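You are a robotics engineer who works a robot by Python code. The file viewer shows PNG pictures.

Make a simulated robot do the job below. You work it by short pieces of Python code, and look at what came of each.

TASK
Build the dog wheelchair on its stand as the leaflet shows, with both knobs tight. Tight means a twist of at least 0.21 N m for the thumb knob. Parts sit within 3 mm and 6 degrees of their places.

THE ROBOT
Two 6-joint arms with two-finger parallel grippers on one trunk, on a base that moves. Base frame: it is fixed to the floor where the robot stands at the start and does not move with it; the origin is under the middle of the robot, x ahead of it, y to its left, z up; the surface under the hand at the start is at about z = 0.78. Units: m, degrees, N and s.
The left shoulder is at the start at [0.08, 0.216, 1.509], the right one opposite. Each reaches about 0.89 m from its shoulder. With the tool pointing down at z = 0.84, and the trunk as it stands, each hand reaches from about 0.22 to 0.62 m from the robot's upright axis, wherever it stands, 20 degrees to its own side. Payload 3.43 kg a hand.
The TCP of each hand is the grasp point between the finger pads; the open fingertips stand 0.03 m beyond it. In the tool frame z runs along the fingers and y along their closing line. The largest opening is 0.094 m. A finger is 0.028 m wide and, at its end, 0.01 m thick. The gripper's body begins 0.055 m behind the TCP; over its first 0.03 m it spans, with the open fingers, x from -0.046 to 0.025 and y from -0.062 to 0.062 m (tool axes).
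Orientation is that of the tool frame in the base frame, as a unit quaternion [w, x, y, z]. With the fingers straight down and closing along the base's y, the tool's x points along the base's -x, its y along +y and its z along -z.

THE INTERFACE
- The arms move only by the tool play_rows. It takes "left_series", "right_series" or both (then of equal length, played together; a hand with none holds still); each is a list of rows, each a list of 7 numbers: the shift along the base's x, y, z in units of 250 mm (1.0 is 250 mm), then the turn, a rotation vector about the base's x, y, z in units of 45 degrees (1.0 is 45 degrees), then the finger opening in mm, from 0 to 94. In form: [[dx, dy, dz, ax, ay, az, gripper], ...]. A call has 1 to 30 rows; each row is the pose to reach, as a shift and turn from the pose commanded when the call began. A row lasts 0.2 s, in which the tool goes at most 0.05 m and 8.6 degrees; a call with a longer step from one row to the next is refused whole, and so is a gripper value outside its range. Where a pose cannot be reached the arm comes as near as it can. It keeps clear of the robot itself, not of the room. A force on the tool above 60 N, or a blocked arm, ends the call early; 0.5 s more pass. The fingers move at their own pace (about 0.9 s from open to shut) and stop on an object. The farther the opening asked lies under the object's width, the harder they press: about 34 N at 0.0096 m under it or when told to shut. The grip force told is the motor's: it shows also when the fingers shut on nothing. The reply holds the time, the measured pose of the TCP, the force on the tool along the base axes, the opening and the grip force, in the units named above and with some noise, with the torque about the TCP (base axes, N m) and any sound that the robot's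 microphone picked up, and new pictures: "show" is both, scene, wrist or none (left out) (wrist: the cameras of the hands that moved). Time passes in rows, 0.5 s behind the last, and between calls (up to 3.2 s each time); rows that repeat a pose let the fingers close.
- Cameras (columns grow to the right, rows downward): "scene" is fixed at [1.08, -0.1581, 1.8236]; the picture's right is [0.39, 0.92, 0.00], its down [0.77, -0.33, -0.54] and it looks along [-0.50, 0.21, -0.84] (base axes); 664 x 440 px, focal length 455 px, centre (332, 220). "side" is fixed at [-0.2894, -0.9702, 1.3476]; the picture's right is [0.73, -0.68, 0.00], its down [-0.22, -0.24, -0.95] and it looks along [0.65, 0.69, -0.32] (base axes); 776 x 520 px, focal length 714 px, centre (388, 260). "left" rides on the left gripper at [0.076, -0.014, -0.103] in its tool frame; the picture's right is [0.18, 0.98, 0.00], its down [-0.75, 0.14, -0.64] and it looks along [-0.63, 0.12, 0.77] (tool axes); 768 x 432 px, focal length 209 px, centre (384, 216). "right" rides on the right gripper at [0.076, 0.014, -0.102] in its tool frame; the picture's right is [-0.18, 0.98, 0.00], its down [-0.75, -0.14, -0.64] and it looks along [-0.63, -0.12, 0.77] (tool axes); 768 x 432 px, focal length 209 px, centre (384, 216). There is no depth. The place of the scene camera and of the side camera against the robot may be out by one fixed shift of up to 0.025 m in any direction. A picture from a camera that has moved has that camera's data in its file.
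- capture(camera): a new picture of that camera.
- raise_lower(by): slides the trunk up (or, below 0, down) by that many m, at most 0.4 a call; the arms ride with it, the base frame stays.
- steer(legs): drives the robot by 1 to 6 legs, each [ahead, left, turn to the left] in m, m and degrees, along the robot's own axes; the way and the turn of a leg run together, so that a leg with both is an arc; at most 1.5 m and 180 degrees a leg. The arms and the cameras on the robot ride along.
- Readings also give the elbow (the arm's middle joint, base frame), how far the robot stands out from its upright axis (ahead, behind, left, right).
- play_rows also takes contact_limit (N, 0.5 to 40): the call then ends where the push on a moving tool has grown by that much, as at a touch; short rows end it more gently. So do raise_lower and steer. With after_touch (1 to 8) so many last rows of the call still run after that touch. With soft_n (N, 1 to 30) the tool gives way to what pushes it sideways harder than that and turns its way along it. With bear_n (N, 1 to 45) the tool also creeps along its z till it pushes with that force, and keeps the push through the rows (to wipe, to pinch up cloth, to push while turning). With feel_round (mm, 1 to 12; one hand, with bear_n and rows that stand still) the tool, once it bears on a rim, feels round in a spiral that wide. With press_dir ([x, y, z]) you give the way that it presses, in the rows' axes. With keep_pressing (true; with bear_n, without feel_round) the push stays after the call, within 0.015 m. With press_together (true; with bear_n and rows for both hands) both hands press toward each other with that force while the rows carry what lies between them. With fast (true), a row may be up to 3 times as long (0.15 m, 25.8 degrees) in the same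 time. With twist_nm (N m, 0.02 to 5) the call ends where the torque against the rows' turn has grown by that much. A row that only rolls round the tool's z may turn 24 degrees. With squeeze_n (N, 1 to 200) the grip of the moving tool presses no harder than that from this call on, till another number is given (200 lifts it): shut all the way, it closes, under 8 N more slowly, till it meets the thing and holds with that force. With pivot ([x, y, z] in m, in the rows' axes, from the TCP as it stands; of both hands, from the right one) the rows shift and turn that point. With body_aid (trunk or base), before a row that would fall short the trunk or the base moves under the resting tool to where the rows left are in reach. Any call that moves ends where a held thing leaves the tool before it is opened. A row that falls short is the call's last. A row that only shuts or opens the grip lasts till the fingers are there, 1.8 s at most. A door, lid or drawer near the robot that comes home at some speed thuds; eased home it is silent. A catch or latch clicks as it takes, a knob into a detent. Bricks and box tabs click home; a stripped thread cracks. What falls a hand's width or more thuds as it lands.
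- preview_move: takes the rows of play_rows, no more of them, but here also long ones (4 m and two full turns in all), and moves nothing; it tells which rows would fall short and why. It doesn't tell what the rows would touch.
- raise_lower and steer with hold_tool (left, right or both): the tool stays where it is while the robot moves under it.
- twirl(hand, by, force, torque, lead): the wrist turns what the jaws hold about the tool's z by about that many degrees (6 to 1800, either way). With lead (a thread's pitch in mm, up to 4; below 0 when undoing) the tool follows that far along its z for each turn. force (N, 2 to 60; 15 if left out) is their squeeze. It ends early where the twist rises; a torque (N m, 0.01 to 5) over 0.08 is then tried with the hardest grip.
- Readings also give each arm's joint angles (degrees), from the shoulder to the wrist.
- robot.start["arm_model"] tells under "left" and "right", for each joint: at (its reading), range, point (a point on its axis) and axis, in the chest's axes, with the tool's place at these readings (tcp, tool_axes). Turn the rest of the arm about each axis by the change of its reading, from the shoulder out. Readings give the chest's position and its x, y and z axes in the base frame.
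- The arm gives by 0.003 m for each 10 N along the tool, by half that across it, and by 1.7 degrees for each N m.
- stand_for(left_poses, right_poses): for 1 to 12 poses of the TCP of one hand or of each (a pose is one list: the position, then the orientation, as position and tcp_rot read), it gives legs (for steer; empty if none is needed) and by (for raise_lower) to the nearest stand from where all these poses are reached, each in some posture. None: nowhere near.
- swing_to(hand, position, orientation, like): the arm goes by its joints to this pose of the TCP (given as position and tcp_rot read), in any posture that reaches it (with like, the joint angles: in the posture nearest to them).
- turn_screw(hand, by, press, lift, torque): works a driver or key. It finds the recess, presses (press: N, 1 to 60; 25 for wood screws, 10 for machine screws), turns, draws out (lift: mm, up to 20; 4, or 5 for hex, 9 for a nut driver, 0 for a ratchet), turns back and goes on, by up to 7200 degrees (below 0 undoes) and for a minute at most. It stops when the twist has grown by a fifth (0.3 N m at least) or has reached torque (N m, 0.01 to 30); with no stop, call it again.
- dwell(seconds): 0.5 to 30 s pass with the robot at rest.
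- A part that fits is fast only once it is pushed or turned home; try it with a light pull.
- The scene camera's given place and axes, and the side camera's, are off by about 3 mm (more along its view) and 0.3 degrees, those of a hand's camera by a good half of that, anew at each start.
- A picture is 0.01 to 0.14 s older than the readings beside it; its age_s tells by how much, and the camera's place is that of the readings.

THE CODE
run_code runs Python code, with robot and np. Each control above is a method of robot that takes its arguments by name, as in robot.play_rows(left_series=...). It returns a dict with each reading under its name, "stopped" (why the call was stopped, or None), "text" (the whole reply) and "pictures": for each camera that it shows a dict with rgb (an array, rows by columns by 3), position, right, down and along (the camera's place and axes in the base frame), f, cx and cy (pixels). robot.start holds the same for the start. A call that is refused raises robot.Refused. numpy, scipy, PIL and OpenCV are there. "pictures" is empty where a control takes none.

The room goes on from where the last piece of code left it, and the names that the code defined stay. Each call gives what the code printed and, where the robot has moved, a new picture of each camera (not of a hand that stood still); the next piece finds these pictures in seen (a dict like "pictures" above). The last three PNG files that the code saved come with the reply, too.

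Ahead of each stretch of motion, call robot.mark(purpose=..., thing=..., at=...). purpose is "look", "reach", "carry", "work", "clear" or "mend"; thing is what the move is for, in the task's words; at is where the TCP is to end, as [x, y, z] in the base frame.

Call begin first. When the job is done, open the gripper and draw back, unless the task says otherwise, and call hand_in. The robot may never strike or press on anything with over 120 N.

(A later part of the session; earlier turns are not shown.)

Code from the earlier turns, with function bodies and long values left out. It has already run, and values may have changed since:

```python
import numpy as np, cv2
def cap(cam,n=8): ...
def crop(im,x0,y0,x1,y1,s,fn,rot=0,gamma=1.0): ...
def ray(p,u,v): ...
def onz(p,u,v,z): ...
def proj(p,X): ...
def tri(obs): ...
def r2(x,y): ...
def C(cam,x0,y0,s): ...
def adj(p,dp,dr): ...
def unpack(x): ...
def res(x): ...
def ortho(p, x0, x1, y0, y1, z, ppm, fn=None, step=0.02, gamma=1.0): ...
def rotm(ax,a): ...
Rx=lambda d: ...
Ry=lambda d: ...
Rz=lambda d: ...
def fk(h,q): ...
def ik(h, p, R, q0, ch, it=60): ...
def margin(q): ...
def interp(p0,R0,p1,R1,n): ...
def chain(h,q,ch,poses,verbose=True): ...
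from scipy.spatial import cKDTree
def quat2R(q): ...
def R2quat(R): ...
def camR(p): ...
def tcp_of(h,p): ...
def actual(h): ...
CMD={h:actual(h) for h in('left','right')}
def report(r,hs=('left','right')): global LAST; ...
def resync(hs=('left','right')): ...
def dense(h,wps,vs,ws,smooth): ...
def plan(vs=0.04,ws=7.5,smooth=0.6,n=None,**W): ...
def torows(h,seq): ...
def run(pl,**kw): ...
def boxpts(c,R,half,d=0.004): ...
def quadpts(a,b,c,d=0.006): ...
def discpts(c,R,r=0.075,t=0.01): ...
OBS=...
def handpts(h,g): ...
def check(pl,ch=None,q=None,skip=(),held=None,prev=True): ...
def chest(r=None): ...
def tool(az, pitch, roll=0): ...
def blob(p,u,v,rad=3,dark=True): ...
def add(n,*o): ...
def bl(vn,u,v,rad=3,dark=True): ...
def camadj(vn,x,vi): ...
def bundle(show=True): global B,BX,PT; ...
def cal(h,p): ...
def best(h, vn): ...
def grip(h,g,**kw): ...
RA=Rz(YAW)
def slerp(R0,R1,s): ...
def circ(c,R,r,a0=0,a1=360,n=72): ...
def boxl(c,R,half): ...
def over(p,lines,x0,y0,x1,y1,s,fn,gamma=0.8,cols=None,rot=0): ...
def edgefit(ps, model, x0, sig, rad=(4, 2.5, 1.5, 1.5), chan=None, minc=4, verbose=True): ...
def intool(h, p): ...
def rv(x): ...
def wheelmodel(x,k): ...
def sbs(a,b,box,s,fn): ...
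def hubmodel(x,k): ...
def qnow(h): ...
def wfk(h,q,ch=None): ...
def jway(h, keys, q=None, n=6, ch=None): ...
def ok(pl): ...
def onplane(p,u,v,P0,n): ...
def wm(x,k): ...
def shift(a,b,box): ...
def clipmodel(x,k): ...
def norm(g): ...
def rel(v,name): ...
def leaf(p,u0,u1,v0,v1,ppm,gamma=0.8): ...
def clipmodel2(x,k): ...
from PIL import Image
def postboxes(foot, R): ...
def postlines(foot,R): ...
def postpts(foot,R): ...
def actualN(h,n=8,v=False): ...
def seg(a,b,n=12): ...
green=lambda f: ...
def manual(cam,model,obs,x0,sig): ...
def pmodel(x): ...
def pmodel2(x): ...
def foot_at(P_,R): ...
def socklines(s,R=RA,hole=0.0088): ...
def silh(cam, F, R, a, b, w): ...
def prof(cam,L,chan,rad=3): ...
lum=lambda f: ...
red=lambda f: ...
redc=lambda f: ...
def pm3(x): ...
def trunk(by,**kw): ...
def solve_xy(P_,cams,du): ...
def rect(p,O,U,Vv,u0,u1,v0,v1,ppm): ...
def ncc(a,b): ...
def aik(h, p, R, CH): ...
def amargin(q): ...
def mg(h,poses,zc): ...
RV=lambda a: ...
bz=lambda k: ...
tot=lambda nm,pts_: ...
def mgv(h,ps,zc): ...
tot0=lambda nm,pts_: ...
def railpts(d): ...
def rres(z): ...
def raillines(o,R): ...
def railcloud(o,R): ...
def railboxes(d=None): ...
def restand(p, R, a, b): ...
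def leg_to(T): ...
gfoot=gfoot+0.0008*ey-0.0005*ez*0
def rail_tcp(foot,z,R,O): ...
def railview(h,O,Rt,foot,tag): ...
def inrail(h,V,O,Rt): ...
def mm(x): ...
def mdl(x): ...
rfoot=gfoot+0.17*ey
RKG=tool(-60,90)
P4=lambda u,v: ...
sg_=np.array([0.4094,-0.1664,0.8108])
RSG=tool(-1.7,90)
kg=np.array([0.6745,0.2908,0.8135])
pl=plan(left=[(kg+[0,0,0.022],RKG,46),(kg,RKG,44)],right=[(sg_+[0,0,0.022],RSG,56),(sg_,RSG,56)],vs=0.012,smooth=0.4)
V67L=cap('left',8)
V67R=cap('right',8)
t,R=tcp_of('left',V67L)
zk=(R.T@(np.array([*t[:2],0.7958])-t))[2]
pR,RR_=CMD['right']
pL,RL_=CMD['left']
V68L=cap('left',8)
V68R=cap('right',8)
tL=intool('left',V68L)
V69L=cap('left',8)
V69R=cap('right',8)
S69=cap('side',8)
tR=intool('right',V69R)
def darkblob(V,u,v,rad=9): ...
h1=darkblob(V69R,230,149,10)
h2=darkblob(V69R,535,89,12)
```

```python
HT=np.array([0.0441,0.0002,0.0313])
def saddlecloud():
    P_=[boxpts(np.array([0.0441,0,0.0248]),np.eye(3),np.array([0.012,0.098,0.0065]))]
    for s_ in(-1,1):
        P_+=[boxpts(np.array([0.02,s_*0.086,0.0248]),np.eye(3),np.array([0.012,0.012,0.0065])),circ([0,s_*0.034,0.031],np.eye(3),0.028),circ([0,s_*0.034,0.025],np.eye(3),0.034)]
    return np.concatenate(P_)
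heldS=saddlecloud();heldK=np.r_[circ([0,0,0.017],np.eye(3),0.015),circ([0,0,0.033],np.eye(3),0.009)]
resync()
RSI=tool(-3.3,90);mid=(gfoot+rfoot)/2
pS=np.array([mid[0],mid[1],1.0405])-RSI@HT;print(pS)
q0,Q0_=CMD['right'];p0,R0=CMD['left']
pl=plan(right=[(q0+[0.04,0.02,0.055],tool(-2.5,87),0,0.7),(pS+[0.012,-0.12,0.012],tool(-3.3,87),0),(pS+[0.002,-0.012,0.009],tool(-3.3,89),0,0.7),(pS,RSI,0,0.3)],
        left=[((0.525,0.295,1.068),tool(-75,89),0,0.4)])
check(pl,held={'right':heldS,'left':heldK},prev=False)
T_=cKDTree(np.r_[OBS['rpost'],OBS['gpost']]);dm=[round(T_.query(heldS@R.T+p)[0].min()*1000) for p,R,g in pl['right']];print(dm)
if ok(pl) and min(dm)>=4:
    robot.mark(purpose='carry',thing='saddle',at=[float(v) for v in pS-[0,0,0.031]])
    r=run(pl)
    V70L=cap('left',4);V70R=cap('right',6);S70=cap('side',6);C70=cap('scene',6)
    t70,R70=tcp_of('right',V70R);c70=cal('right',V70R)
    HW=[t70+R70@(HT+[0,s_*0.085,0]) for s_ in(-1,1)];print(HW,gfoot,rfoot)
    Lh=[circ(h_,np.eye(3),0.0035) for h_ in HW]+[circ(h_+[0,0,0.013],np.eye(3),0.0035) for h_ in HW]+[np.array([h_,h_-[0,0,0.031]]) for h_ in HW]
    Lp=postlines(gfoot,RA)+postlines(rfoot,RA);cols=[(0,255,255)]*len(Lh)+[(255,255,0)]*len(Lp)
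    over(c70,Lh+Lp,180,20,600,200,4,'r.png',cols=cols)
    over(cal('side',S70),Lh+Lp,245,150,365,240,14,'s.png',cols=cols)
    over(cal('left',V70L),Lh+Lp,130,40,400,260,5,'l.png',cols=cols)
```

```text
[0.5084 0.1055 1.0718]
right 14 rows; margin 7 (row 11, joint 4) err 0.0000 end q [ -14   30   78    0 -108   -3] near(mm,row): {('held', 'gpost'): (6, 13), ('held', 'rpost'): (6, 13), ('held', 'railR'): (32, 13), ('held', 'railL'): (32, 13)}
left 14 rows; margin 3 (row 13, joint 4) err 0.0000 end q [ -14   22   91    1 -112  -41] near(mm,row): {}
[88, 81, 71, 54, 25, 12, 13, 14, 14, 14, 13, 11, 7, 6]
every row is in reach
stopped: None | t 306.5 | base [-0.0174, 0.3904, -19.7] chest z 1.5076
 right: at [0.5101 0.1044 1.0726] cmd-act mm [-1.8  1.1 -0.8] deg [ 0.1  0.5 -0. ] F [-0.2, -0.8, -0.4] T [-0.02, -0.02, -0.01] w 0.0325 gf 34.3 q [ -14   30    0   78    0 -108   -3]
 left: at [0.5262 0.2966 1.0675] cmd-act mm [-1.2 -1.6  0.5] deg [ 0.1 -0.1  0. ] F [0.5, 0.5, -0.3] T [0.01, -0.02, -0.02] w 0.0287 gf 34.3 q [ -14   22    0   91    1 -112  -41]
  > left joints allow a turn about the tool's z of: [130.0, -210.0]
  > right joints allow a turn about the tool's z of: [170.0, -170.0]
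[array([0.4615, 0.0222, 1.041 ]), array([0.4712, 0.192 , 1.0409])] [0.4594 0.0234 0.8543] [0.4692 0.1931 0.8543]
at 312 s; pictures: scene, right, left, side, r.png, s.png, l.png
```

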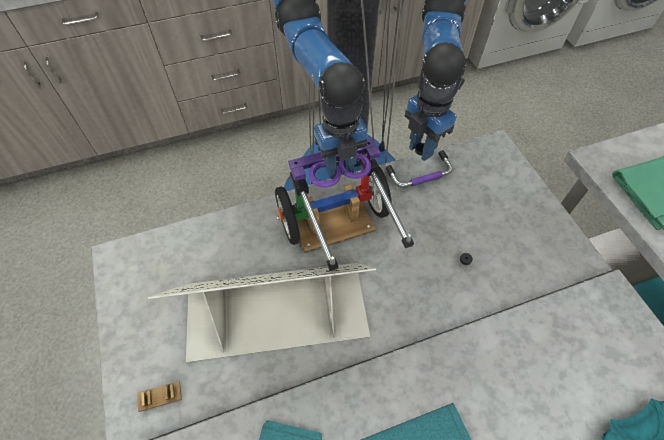

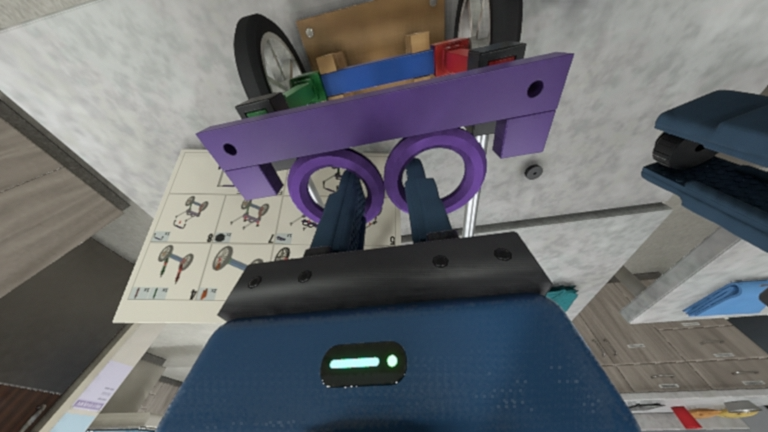

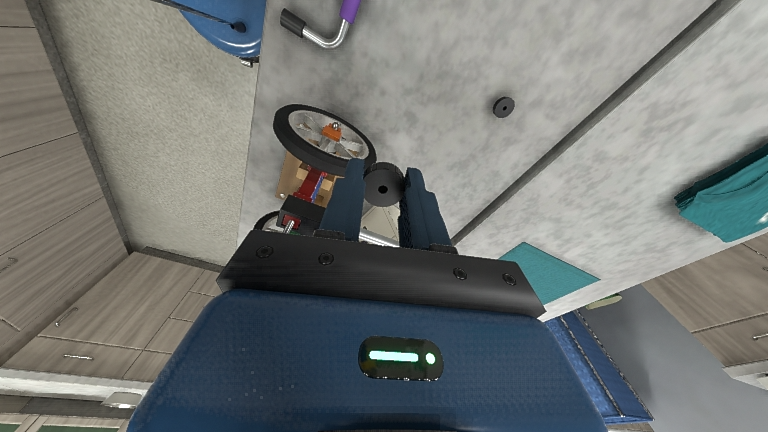

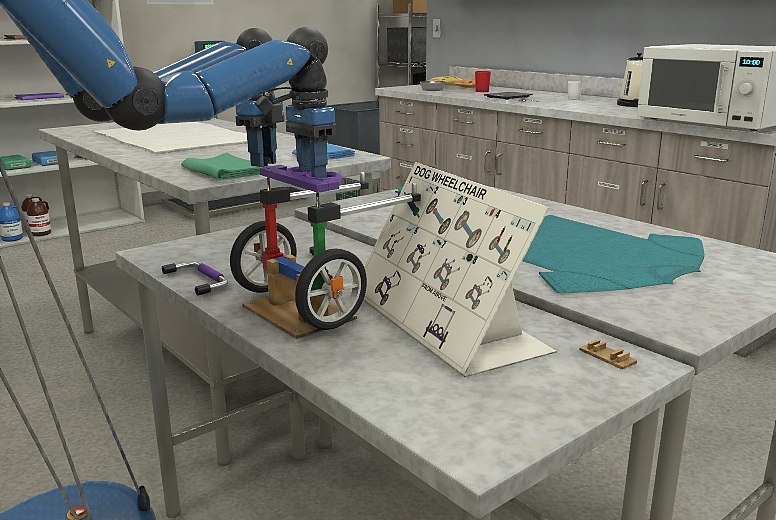

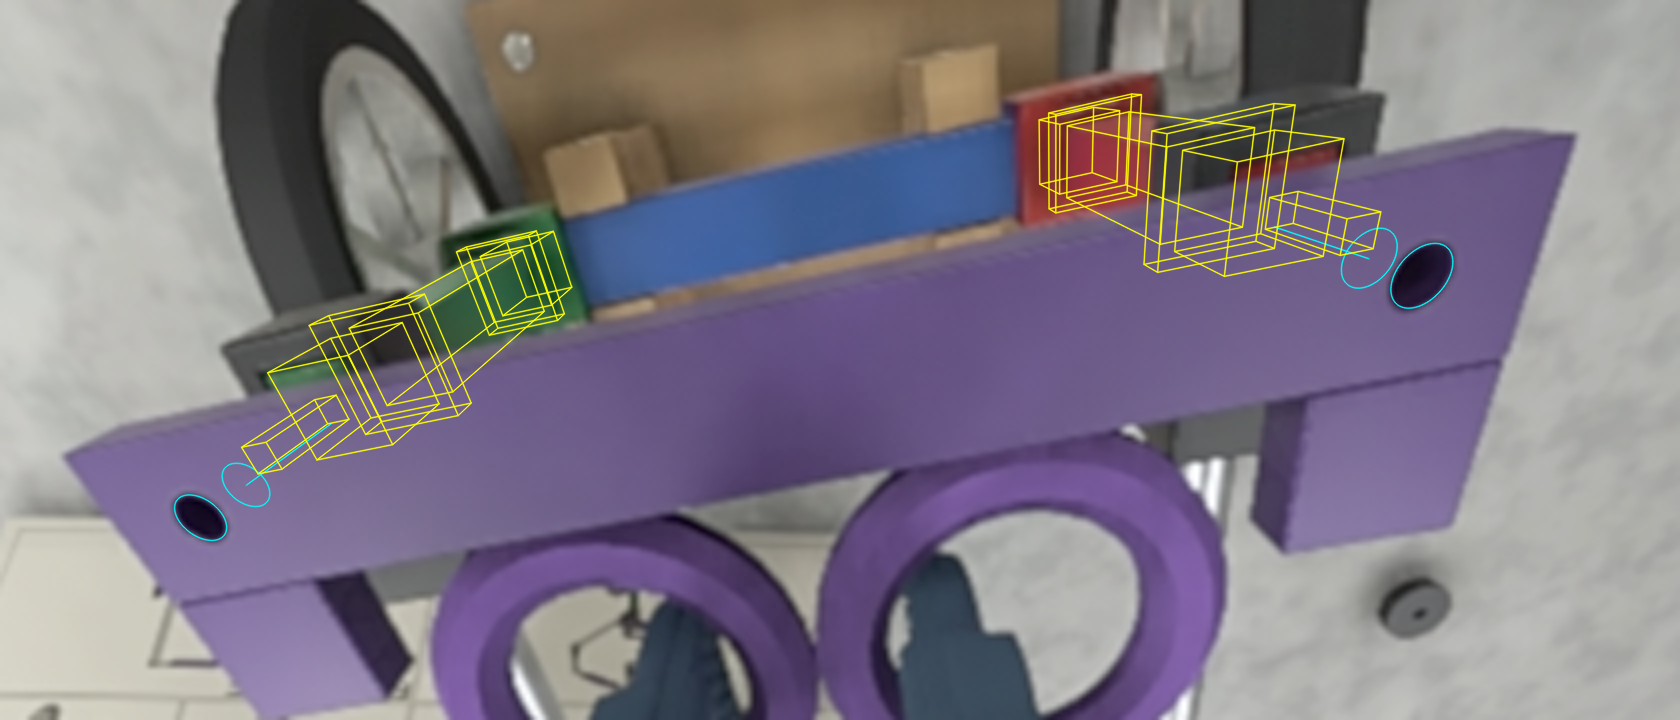

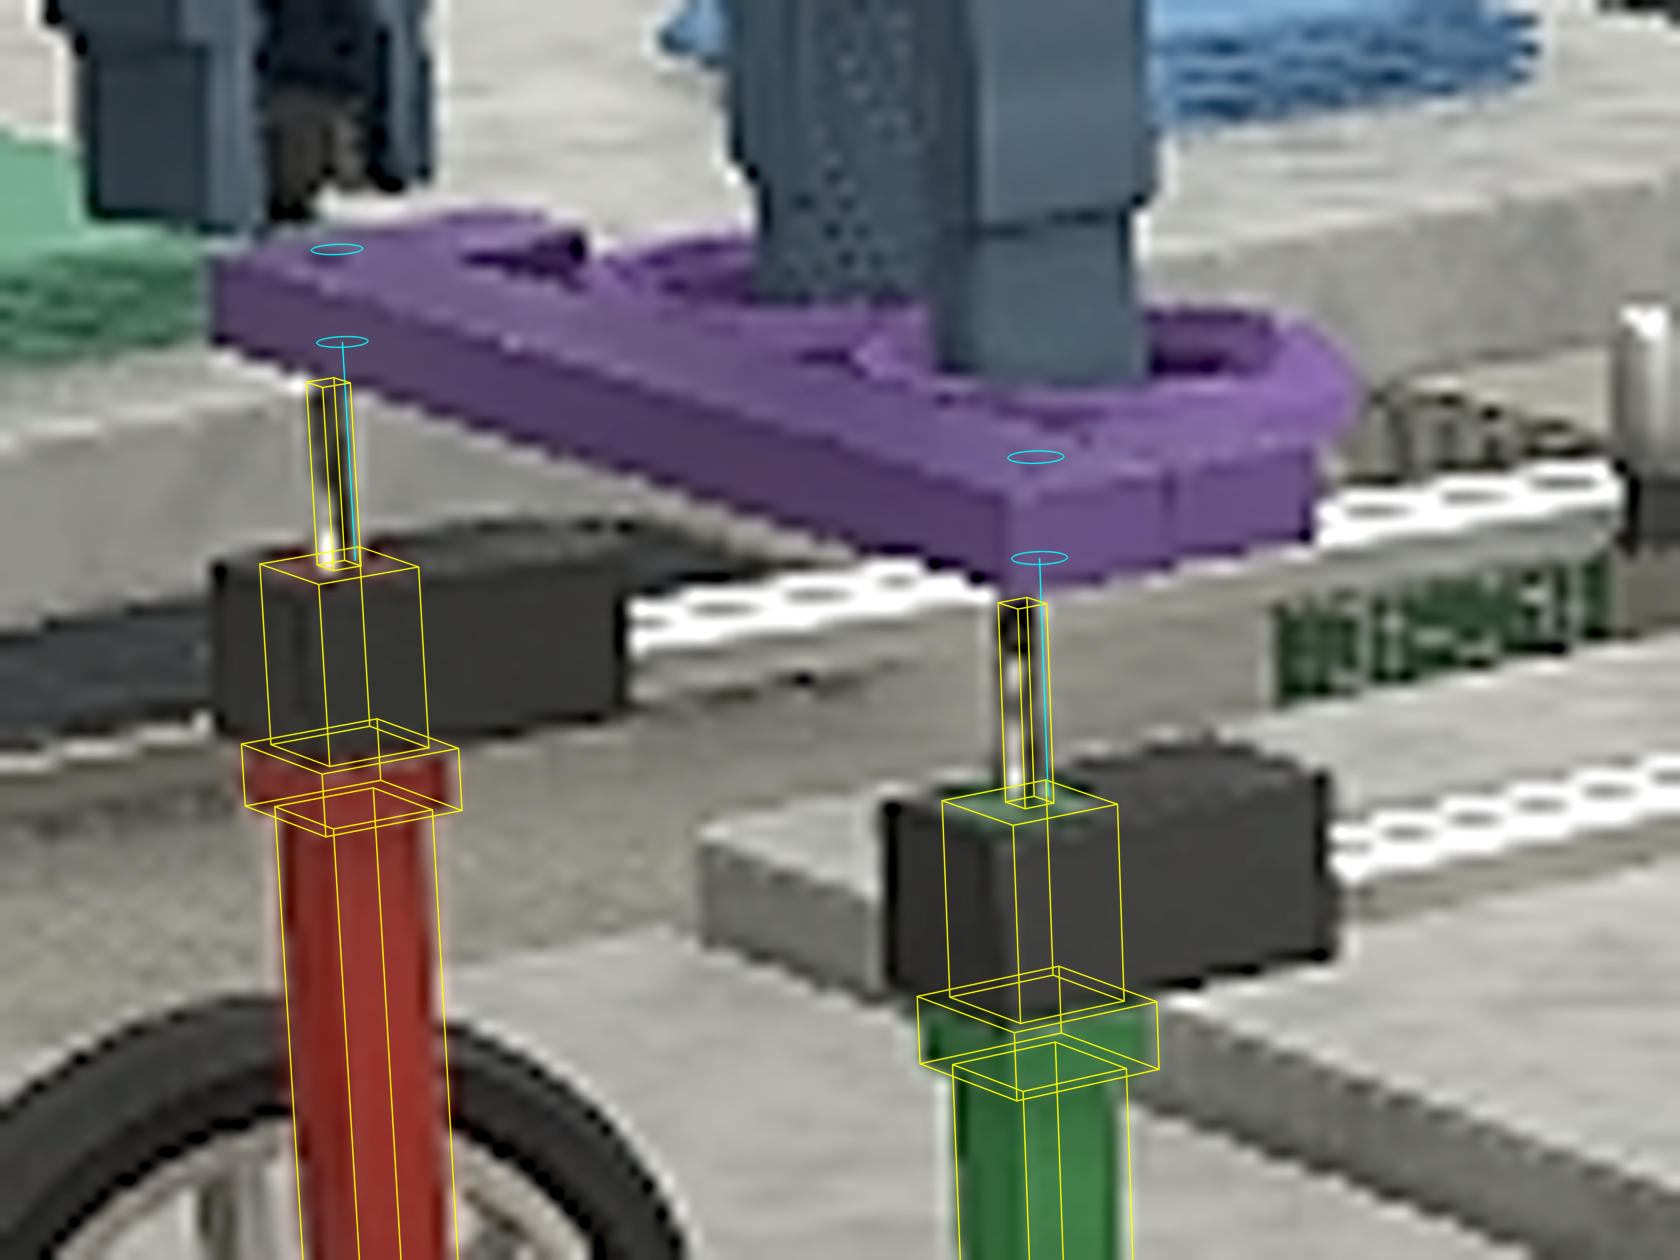

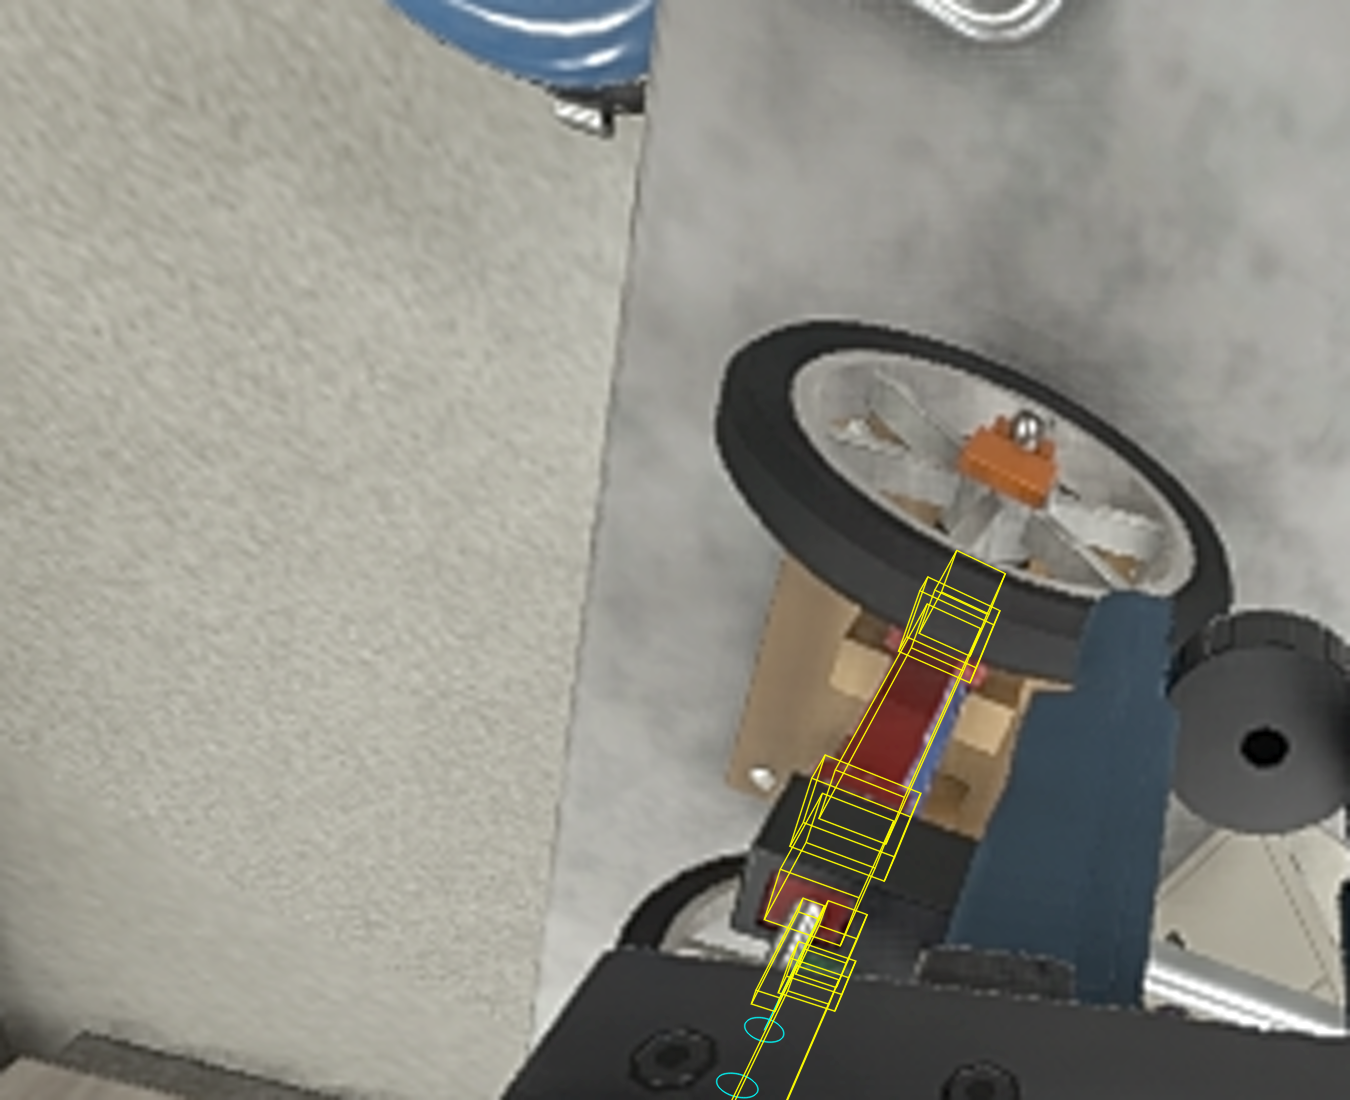

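```python
sq=lambda c,w,z:np.array([(-w,-w,z),(w,-w,z),(w,w,z),(-w,w,z),(-w,-w,z)])@RA.T+c
Ls=[sq(gfoot,0.0076,0.1555),sq(rfoot,0.0076,0.1555),sq(gfoot,0.0135,0.1555),sq(rfoot,0.0135,0.1555)]
over(c70,Ls,228,85,298,130,12,'a.png',gamma=0.7);over(c70,Ls,462,34,532,79,12,'b.png',gamma=0.7)
crop(V70R,228,85,298,130,12,'a2.png',gamma=0.7);crop(V70R,462,34,532,79,12,'b2.png',gamma=0.7)
L_=lambda f:np.array(Image.open(f))
Image.fromarray(np.vstack([np.hstack([L_('a.png'),L_('b.png')]),np.hstack([L_('a2.png'),L_('b2.png')])])).save('r.png')
s70=cal('side',S70)
sb=[np.array([(0.0441+a,b,z) for a,b in[(-.012,-.098),(.012,-.098),(.012,.098),(-.012,.098),(-.012,-.098)]])@R70.T+t70 for z in(0.0183,0.0313)]
over(c70,sb,180,40,600,200,4,'g.png');over(s70,sb,250,155,355,200,16,'s.png')
```

```text
at 312 s; pictures: r.png, g.png, s.png
```

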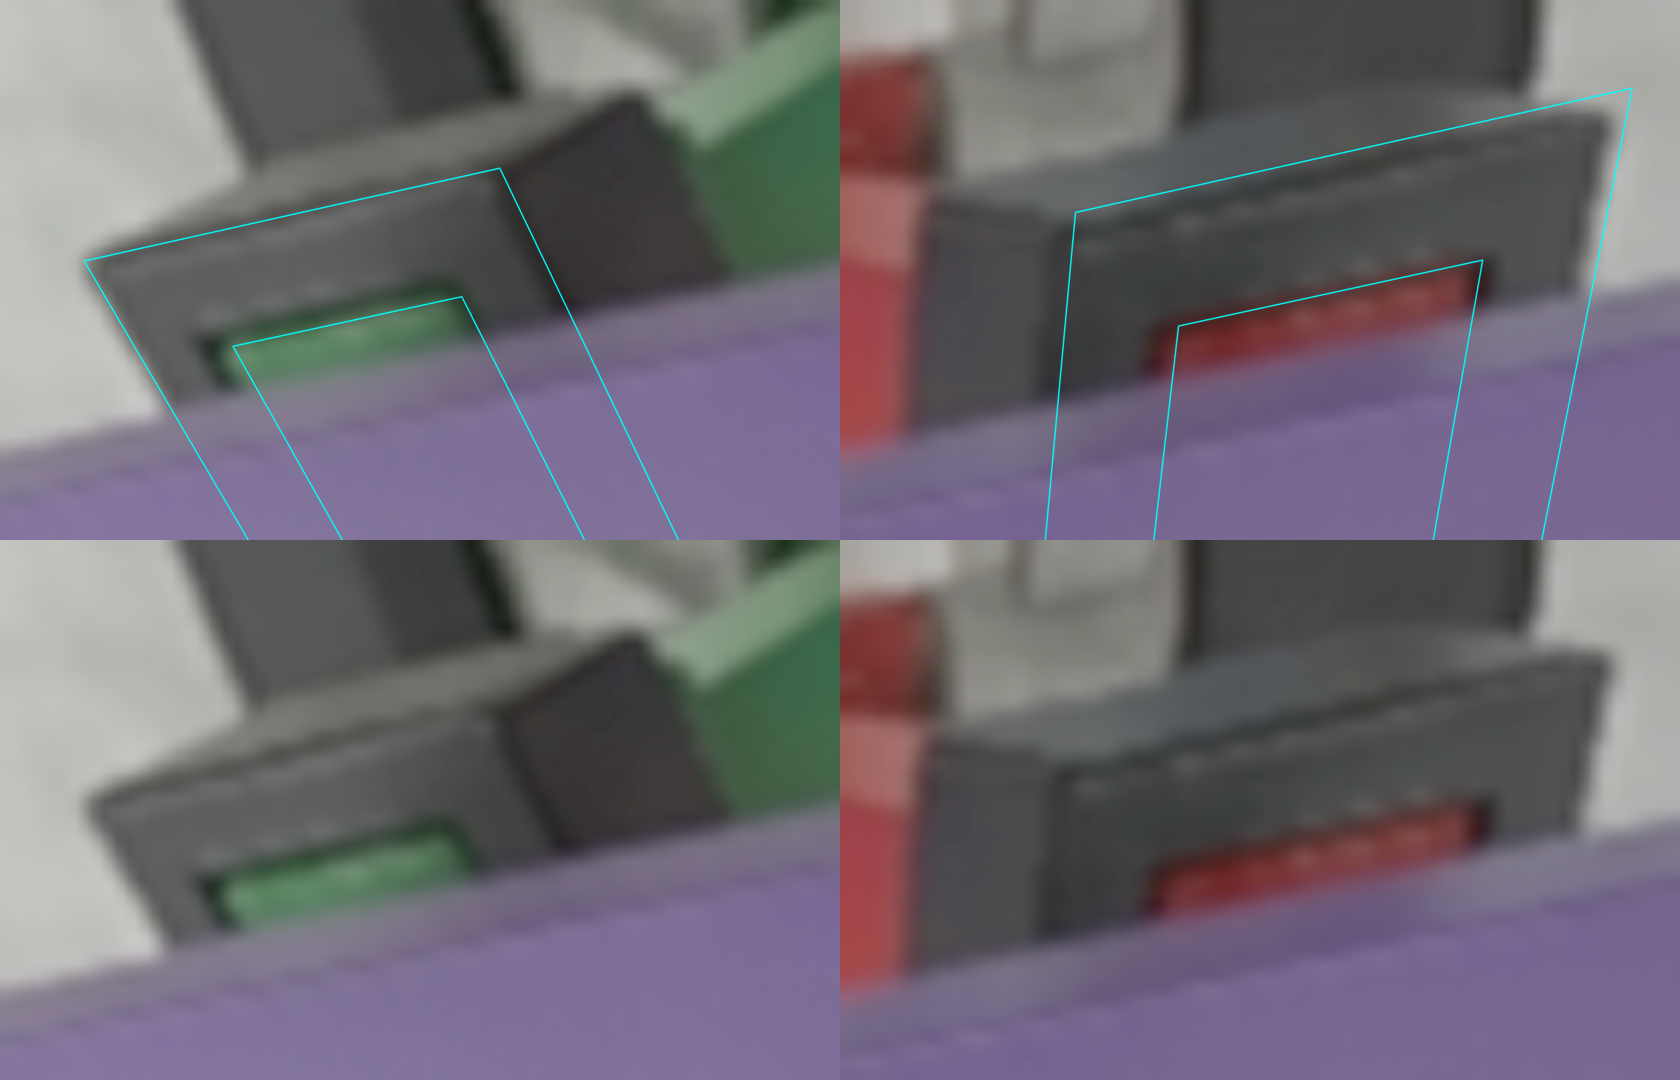

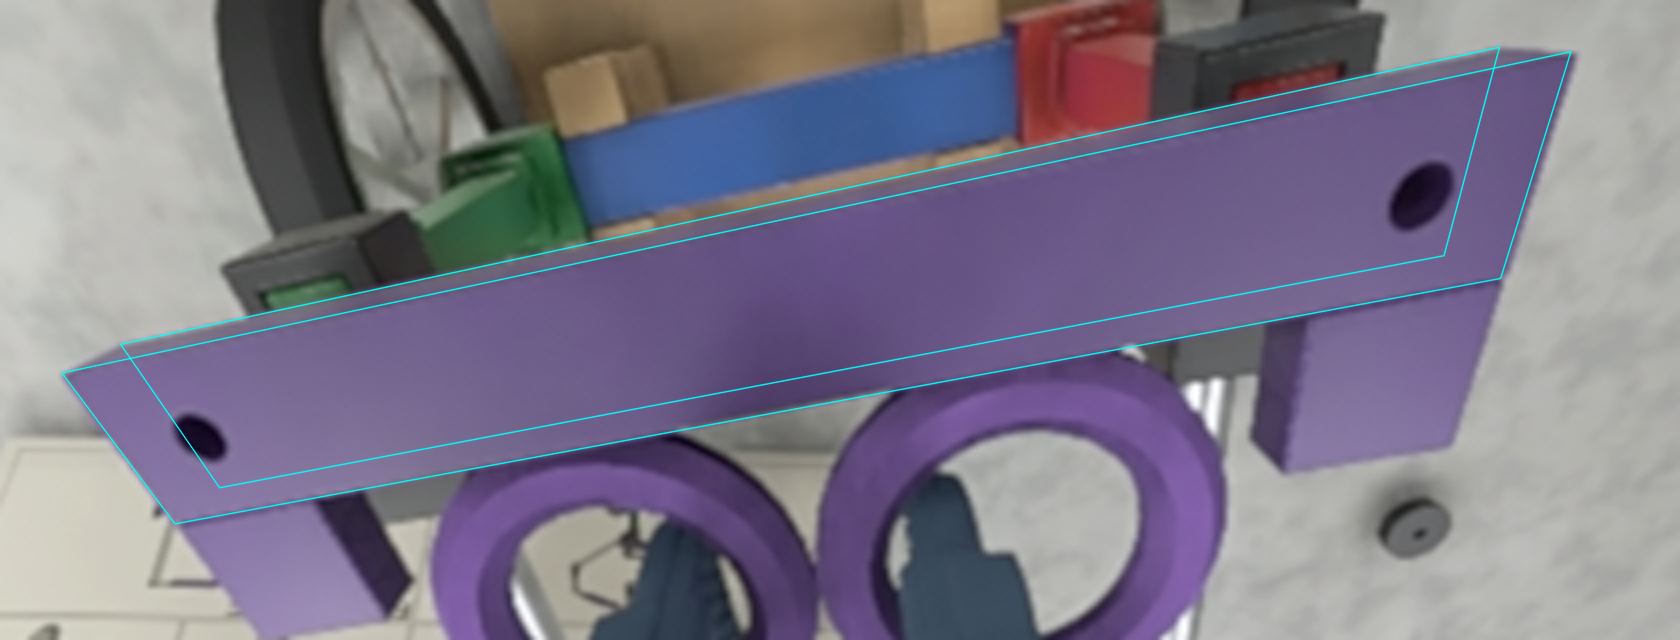

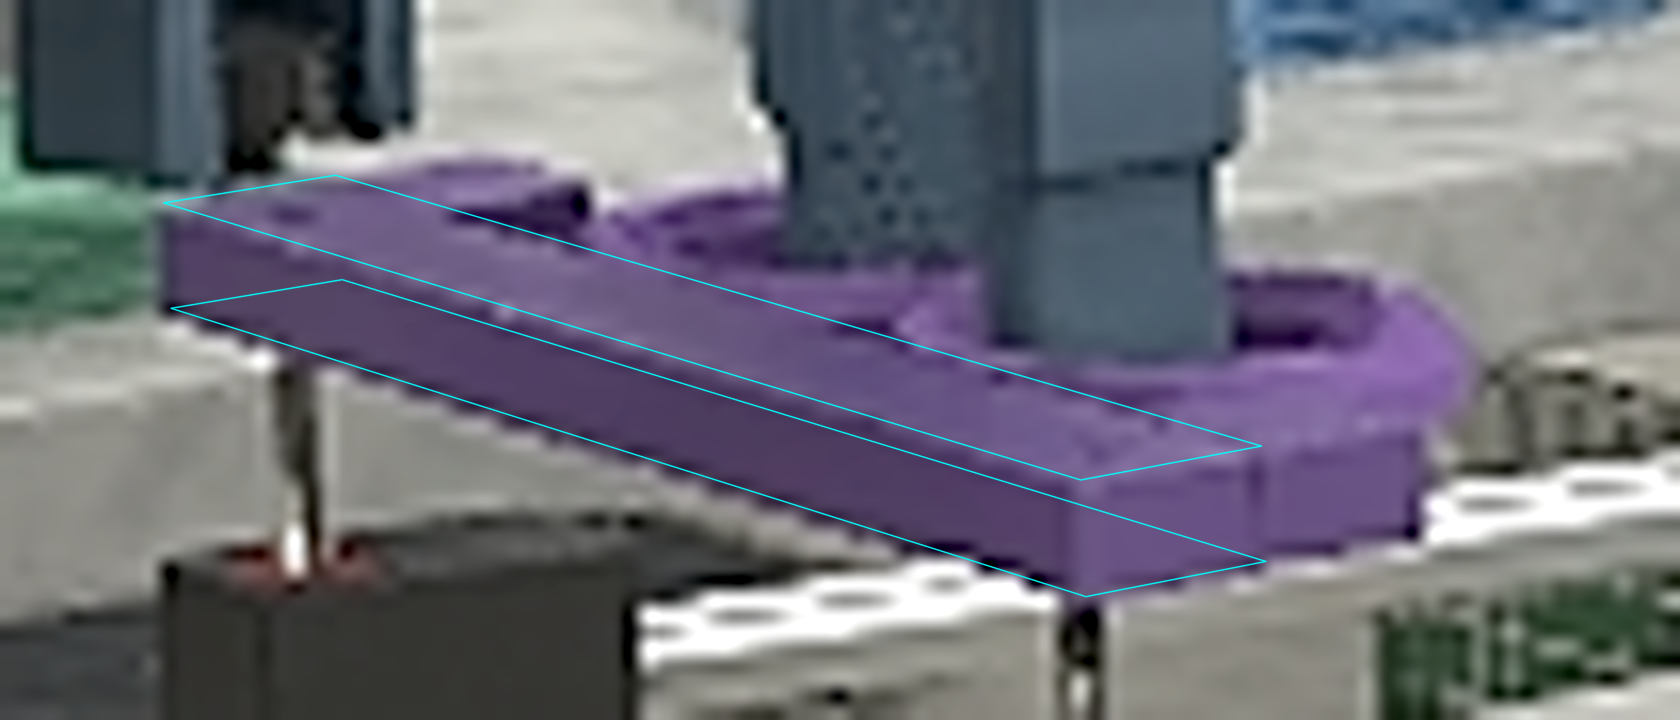

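```python
STG=np.array([0.4592,0.0229]);STR=np.array([0.4692,0.1925])
def saderr():
    t,R=actual('right');HW=[t+R@(HT+[0,s_*0.085,0]) for s_ in(-1,1)];e=np.array([STG-HW[0][:2],STR-HW[1][:2]]);print('err mm',np.round(e*1000,1).tolist(),'z',round(HW[0][2],4),round(HW[1][2],4));return e
p0,R0=CMD['right'];R1=Ry(0.4)@R0;d=np.array([-0.0019,0.0006,0])
robot.mark(purpose='carry',thing='saddle',at=[float(v) for v in p0+d-[0,0,0.032]])
r=run({'right':[(p0+d*0.6-[0,0,0.001],R1,0),(p0+d-[0,0,0.003],R1,0)]})
e=saderr().mean(0)
if np.abs(e).max()<0.0025:
    p0,R0=CMD['right'];d=np.r_[e*0.8,0]
    pl=plan(right=[(p0+d-[0,0,0.002],R0,0,0.6),(p0+d-[0,0,0.008],R0,0,0.6),(p0+d-[0,0,0.0295],R0,0)],vs=0.0035,smooth=0.3)
    r=run(pl,contact_limit=4.5);saderr()
V71R=cap('right',4);S71=cap('side',6)
crop(V71R,180,30,600,240,4,'r.png');crop(S71,245,150,435,250,9,'s.png')
```

```text
stopped: None | t 313.7 | base [-0.0174, 0.3904, -19.7] chest z 1.5076
 right: at [0.507  0.1066 1.0689] cmd-act mm [-0.6 -0.5 -0.1] deg [ 0.3  0.3 -0.1] F [0.5, 1.3, -0.8] T [-0.01, -0.04, 0.04] w 0.0325 gf 34.3 q [ -14   30    0   78    0 -108   -2]
  > right joints allow a turn about the tool's z of: [170.0, -170.0]
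err mm [[0.9, -1.4], [1.4, -1.5]] z 1.0382 1.0374
stopped: None | t 317.0 | base [-0.0174, 0.3903, -19.7] chest z 1.5063
 right: at [0.5084 0.1054 1.0425] cmd-act mm [-1.1 -0.5 -3.2] deg [ 0.  -0.  -0.2] F [-0.6, 0.1, 2.1] T [0.14, 0.14, 0.01] w 0.0325 gf 34.4 q [ -14   30    0   74    0 -104   -3]
  > right joints allow a turn about the tool's z of: [170.0, -170.0]
err mm [[-0.5, -0.2], [0.4, -0.3]] z 1.0116 1.0114
at 320 s; pictures: scene, right, side, r.png, s.png
```

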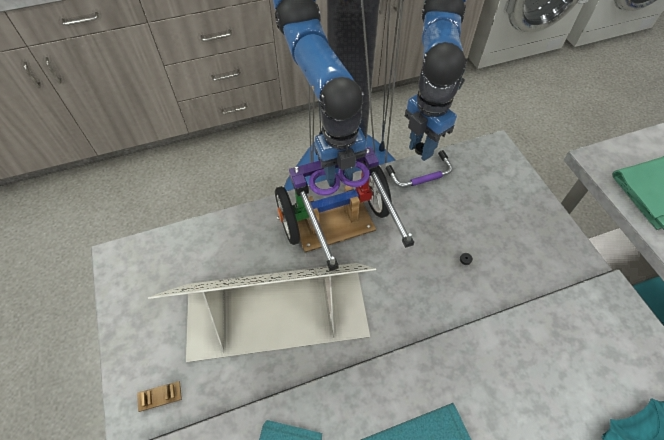

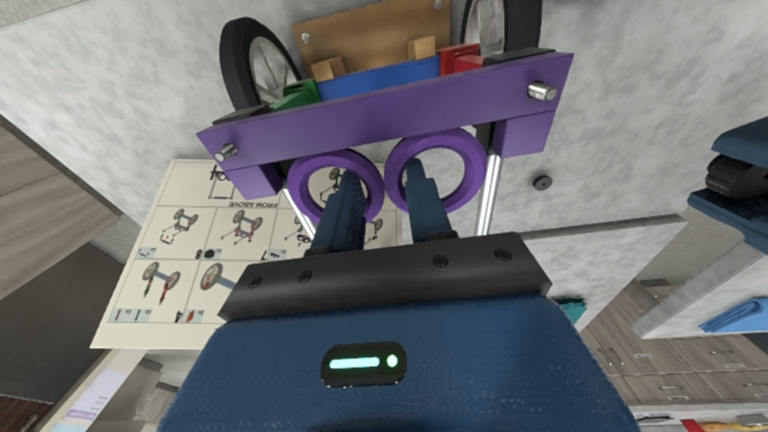

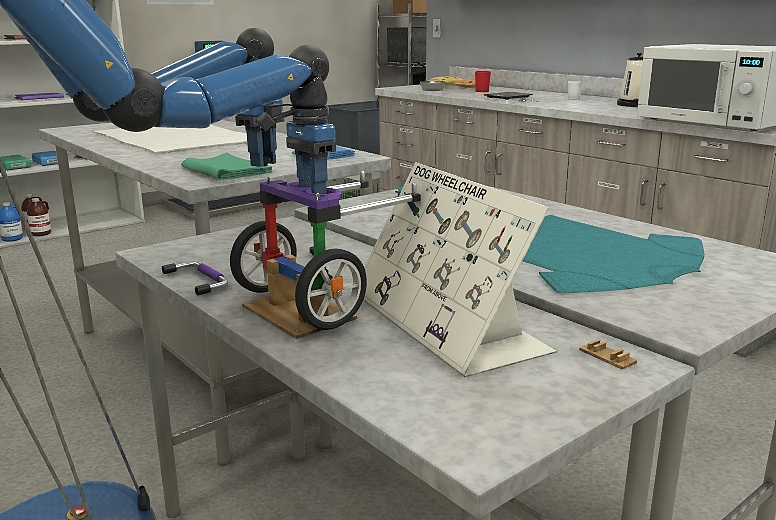

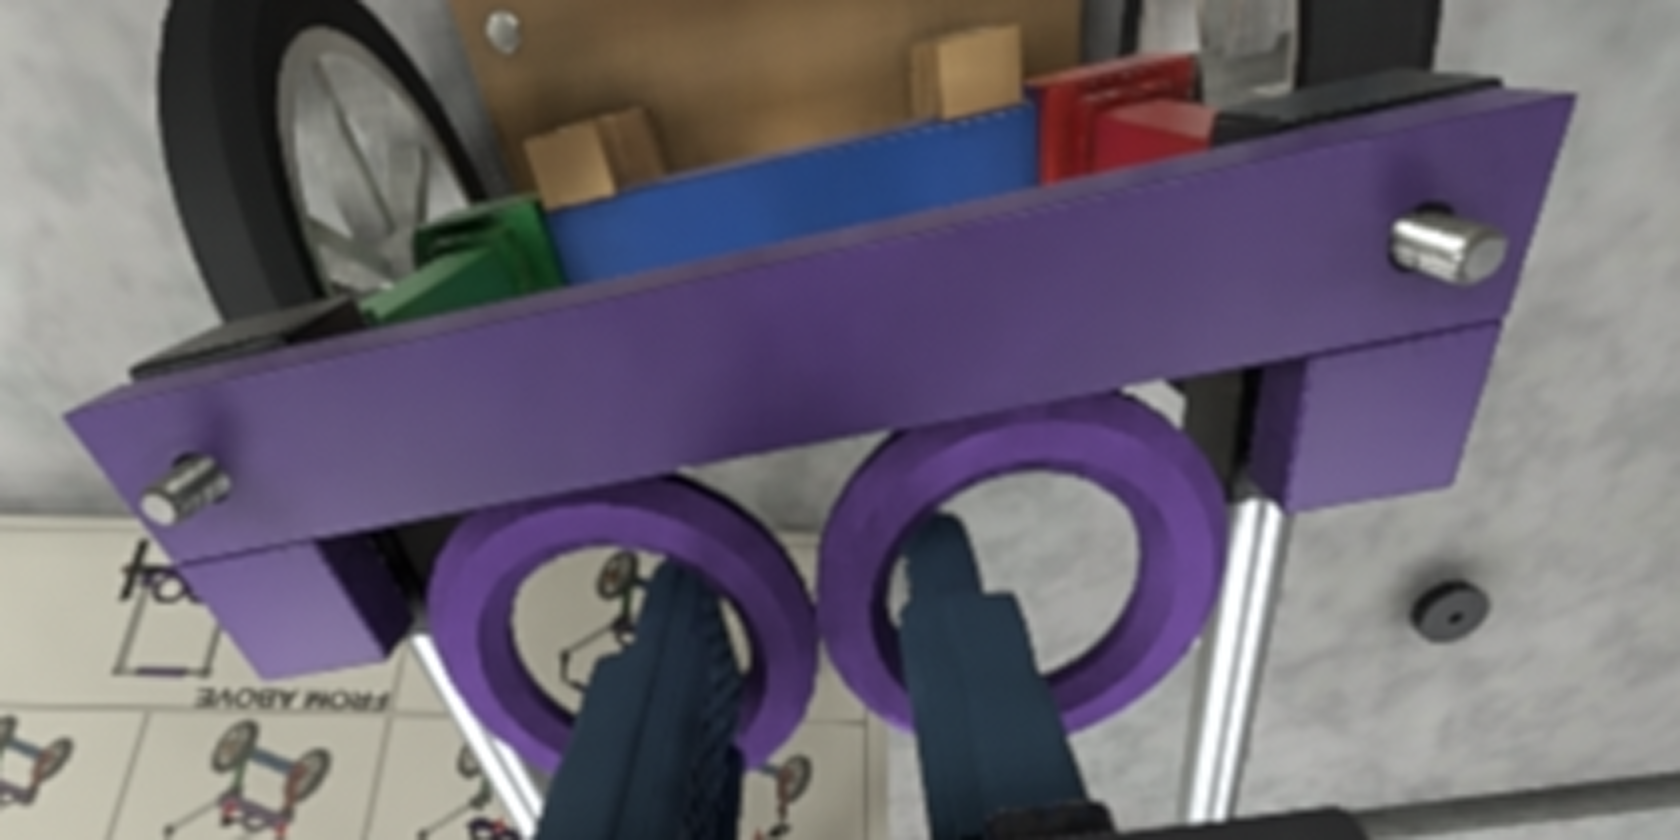

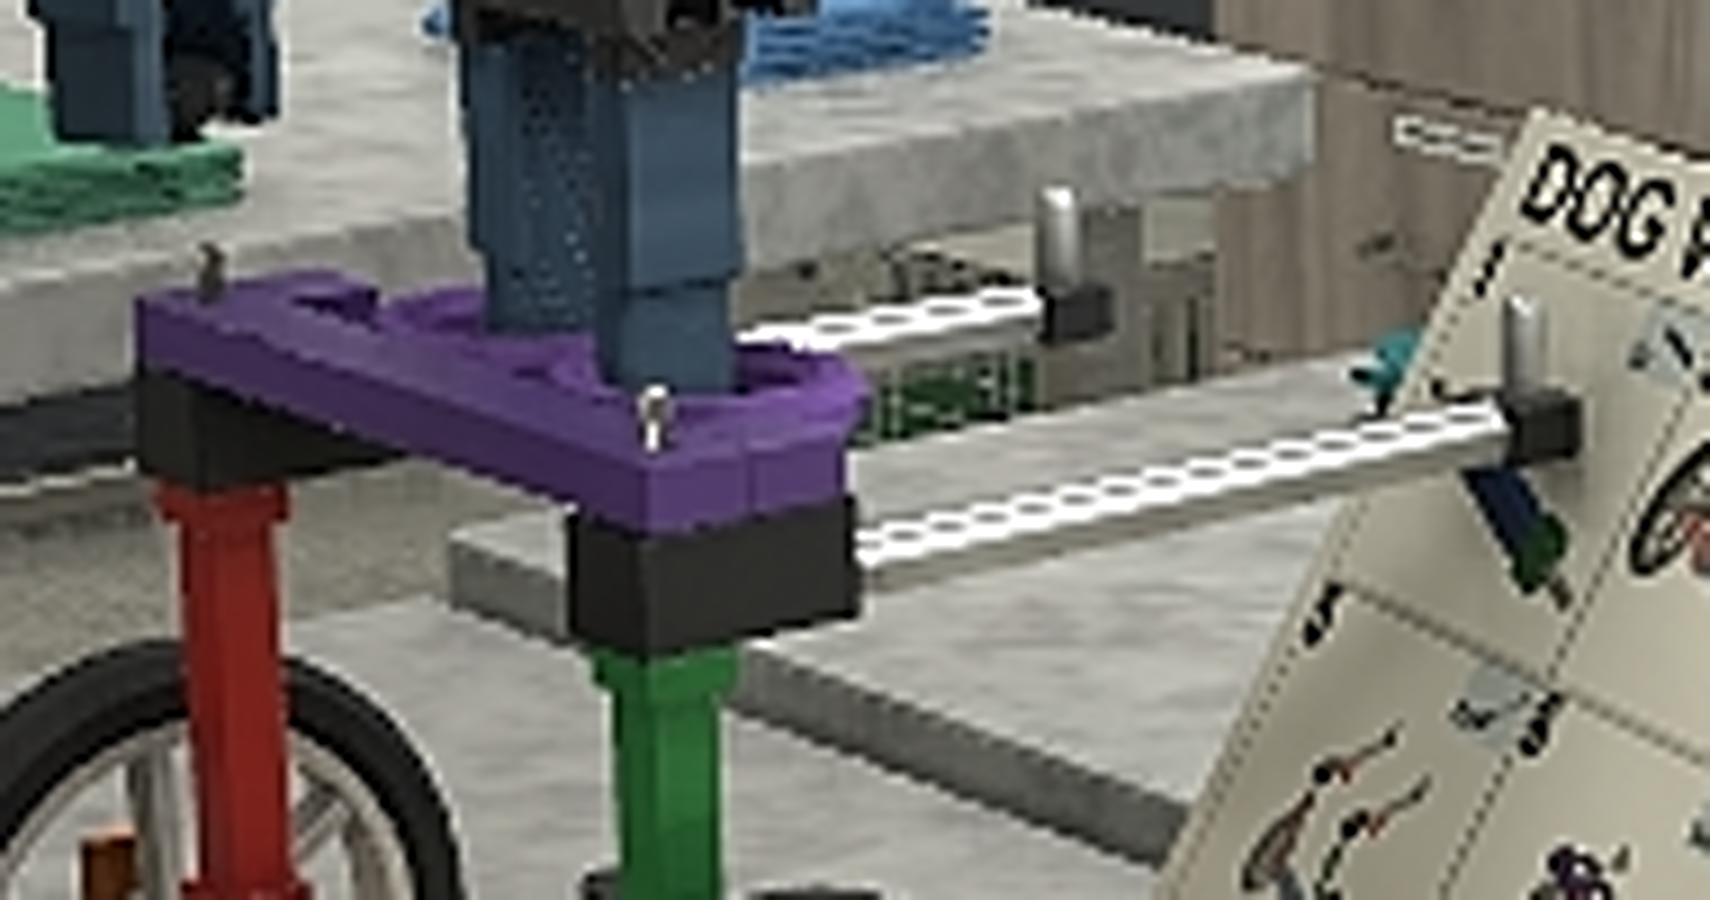

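```python
t,R=actual('right');OBS['saddle']=heldS@R.T+t-[0,0,0.001]
C71=cap('scene',6)
robot.mark(purpose='clear',thing='saddle',at=[0.27,-0.06,1.07])
r=grip('right',54)
S72=cap('side',6);print('saddle shift',shift(S71,S72,(258,180,290,205)),shift(S71,S72,(305,198,342,222)),'tipL',shift(S71,S72,(355,168,372,190)))
resync()
q0,Q0_=CMD['right'];p0,R0=CMD['left']
RK1=tool(-50,90);pk=np.array([STR[0],STR[1],1.0725])
PRK=(np.array([0.28,-0.07,1.08]),tool(-20,68))
pl=plan(right=[(q0+[0,0,0.038],tool(-3.3,88),54,0.35),(q0+[-0.03,-0.07,0.052],tool(-5,82),54),(PRK[0],PRK[1],54)],
        left=[(p0+[0,0,0.003],R0,0,0.012),(pk+[0.012,0.02,0.005],tool(-55,89.5),0,0.5),(pk,RK1,0,0.25)])
check(pl,held={'left':heldK},prev=False)
dm=[round(cKDTree(handpts('right',a[2])@a[1].T+a[0]).query(handpts('left',30)@b[1].T+b[0])[0].min()*1000) for a,b in zip(pl['right'],pl['left'])];print(dm)
ok(pl)
```

```text
stopped: None | t 324.4 | base [-0.0174, 0.3904, -19.7] chest z 1.5075
 right: at [0.5096 0.1051 1.0405] cmd-act mm [-2.3 -0.1 -1.2] deg [ 0.   0.  -0.2] F [-0.3, -0.6, -0.2] T [0.01, -0.01, 0.01] w 0.0534 gf 0.0 q [ -14   30    0   74    0 -104   -3]
  > right joints allow a turn about the tool's z of: [170.0, -170.0]
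saddle shift [0.05 0.  ] [ 0.   -0.01] tipL [0.06 0.85]
right 17 rows; margin 7 (row 6, joint 4) err 0.0000 end q [ 23  -5 125   8 -99 -19] near(mm,row): {('hand', 'railR'): (35, 0), ('hand', 'saddle'): (14, 0), ('hand', 'gpost'): (26, 6)}
left 17 rows; margin 3 (row 8, joint 4) err 0.0000 end q [ -28   26   85    0 -111   -2] near(mm,row): {('hand', 'saddle'): (19, 16), ('hand', 'rpost'): (7, 16), ('held', 'rpost'): (6, 14), ('held', 'saddle'): (16, 16), ('held', 'railL'): (31, 16), ('hand', 'railL'): (34, 15)}
[72, 71, 71, 72, 80, 97, 120, 132, 134, 133, 134, 136, 145, 159, 176, 187, 192]
every row is in reach
at 324 s; pictures: scene, right, side
```

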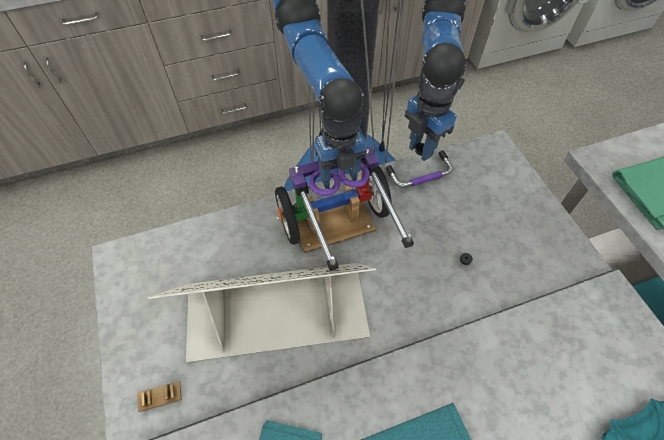

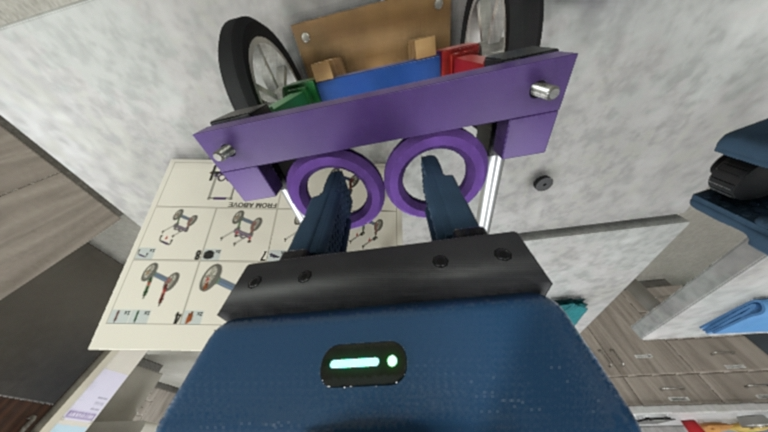

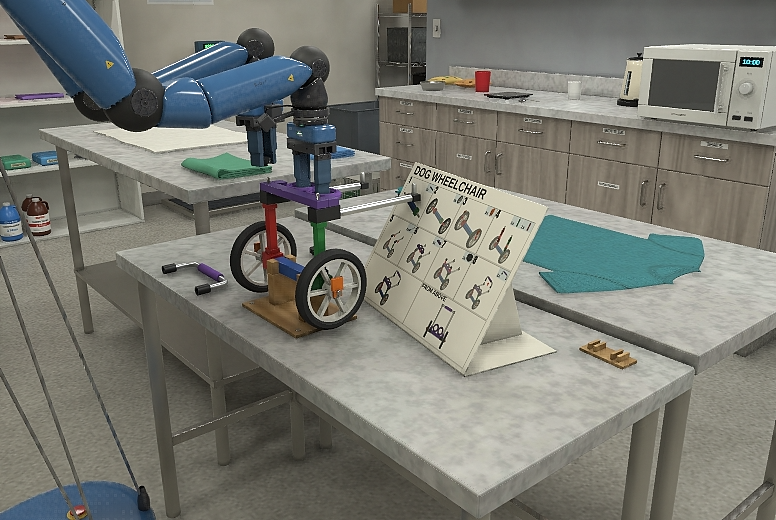

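```python
robot.mark(purpose='carry',thing='thumb knob',at=[float(v) for v in pk-[0,0,0.005]])
r=run(pl)
V73=cap('left',6);S73=cap('side',8);C73=cap('scene',4)
t73,R73=tcp_of('left',V73);c73=cal('left',V73)
def sadlines(z=1.0238):
    m=np.r_[(STG+STR)/2,z];o=[]
    for dz in(0,-0.013):
        o.append(np.array([(a,b,dz) for a,b in[(-.012,-.098),(.012,-.098),(.012,.098),(-.012,.098),(-.012,-.098)]])@RA.T+m)
    for s_ in(STG,STR): o+=[circ([*s_,z],np.eye(3),0.003),circ([*s_,1.036],np.eye(3),0.002),np.array([[*s_,z],[*s_,1.036]])]
    return o
def knoblines(t,R): return [circ(t+R@[0,0,z],R,rr) for z,rr in((0.017,0.0152),(0.027,0.0152),(0.027,0.009),(0.0333,0.009),(0.017,0.003))]
Lk=knoblines(t73,R73);Ls=sadlines();cols=[(0,255,255)]*len(Lk)+[(255,255,0)]*len(Ls)
over(c73,Lk+Ls,310,110,450,250,8,'l.png',gamma=0.6,cols=cols)
crop(V73,310,110,450,250,8,'l2.png',gamma=0.6)
over(cal('side',S73),Lk+Ls,245,155,300,205,22,'s.png',gamma=0.6,cols=cols)
```

```text
stopped: None | t 328.3 | base [-0.0174, 0.3904, -19.7] chest z 1.5076
 right: at [ 0.2785 -0.0709  1.0796] cmd-act mm [1.5 0.9 0.4] deg [ 0.5  0.1 -0.3] F [0.3, 0.4, -0.1] T [0.02, 0.0, 0.03] w 0.0534 gf 0.1 q [ 23  -5   0 125   8 -99 -20]
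 left: at [0.4674 0.1908 1.0723] cmd-act mm [1.8 1.7 0.2] deg [ 0.1  0.  -0. ] F [-0.4, -0.4, 0.5] T [0.02, -0.01, 0.02] w 0.0287 gf 34.2 q [ -28   26    0   85    0 -111   -2]
  > left joints allow a turn about the tool's z of: [170.0, -170.0]
  > right joints allow a turn about the tool's z of: [190.0, -150.0]
at 328 s; pictures: scene, right, left, side, l.png, l2.png, s.png
```

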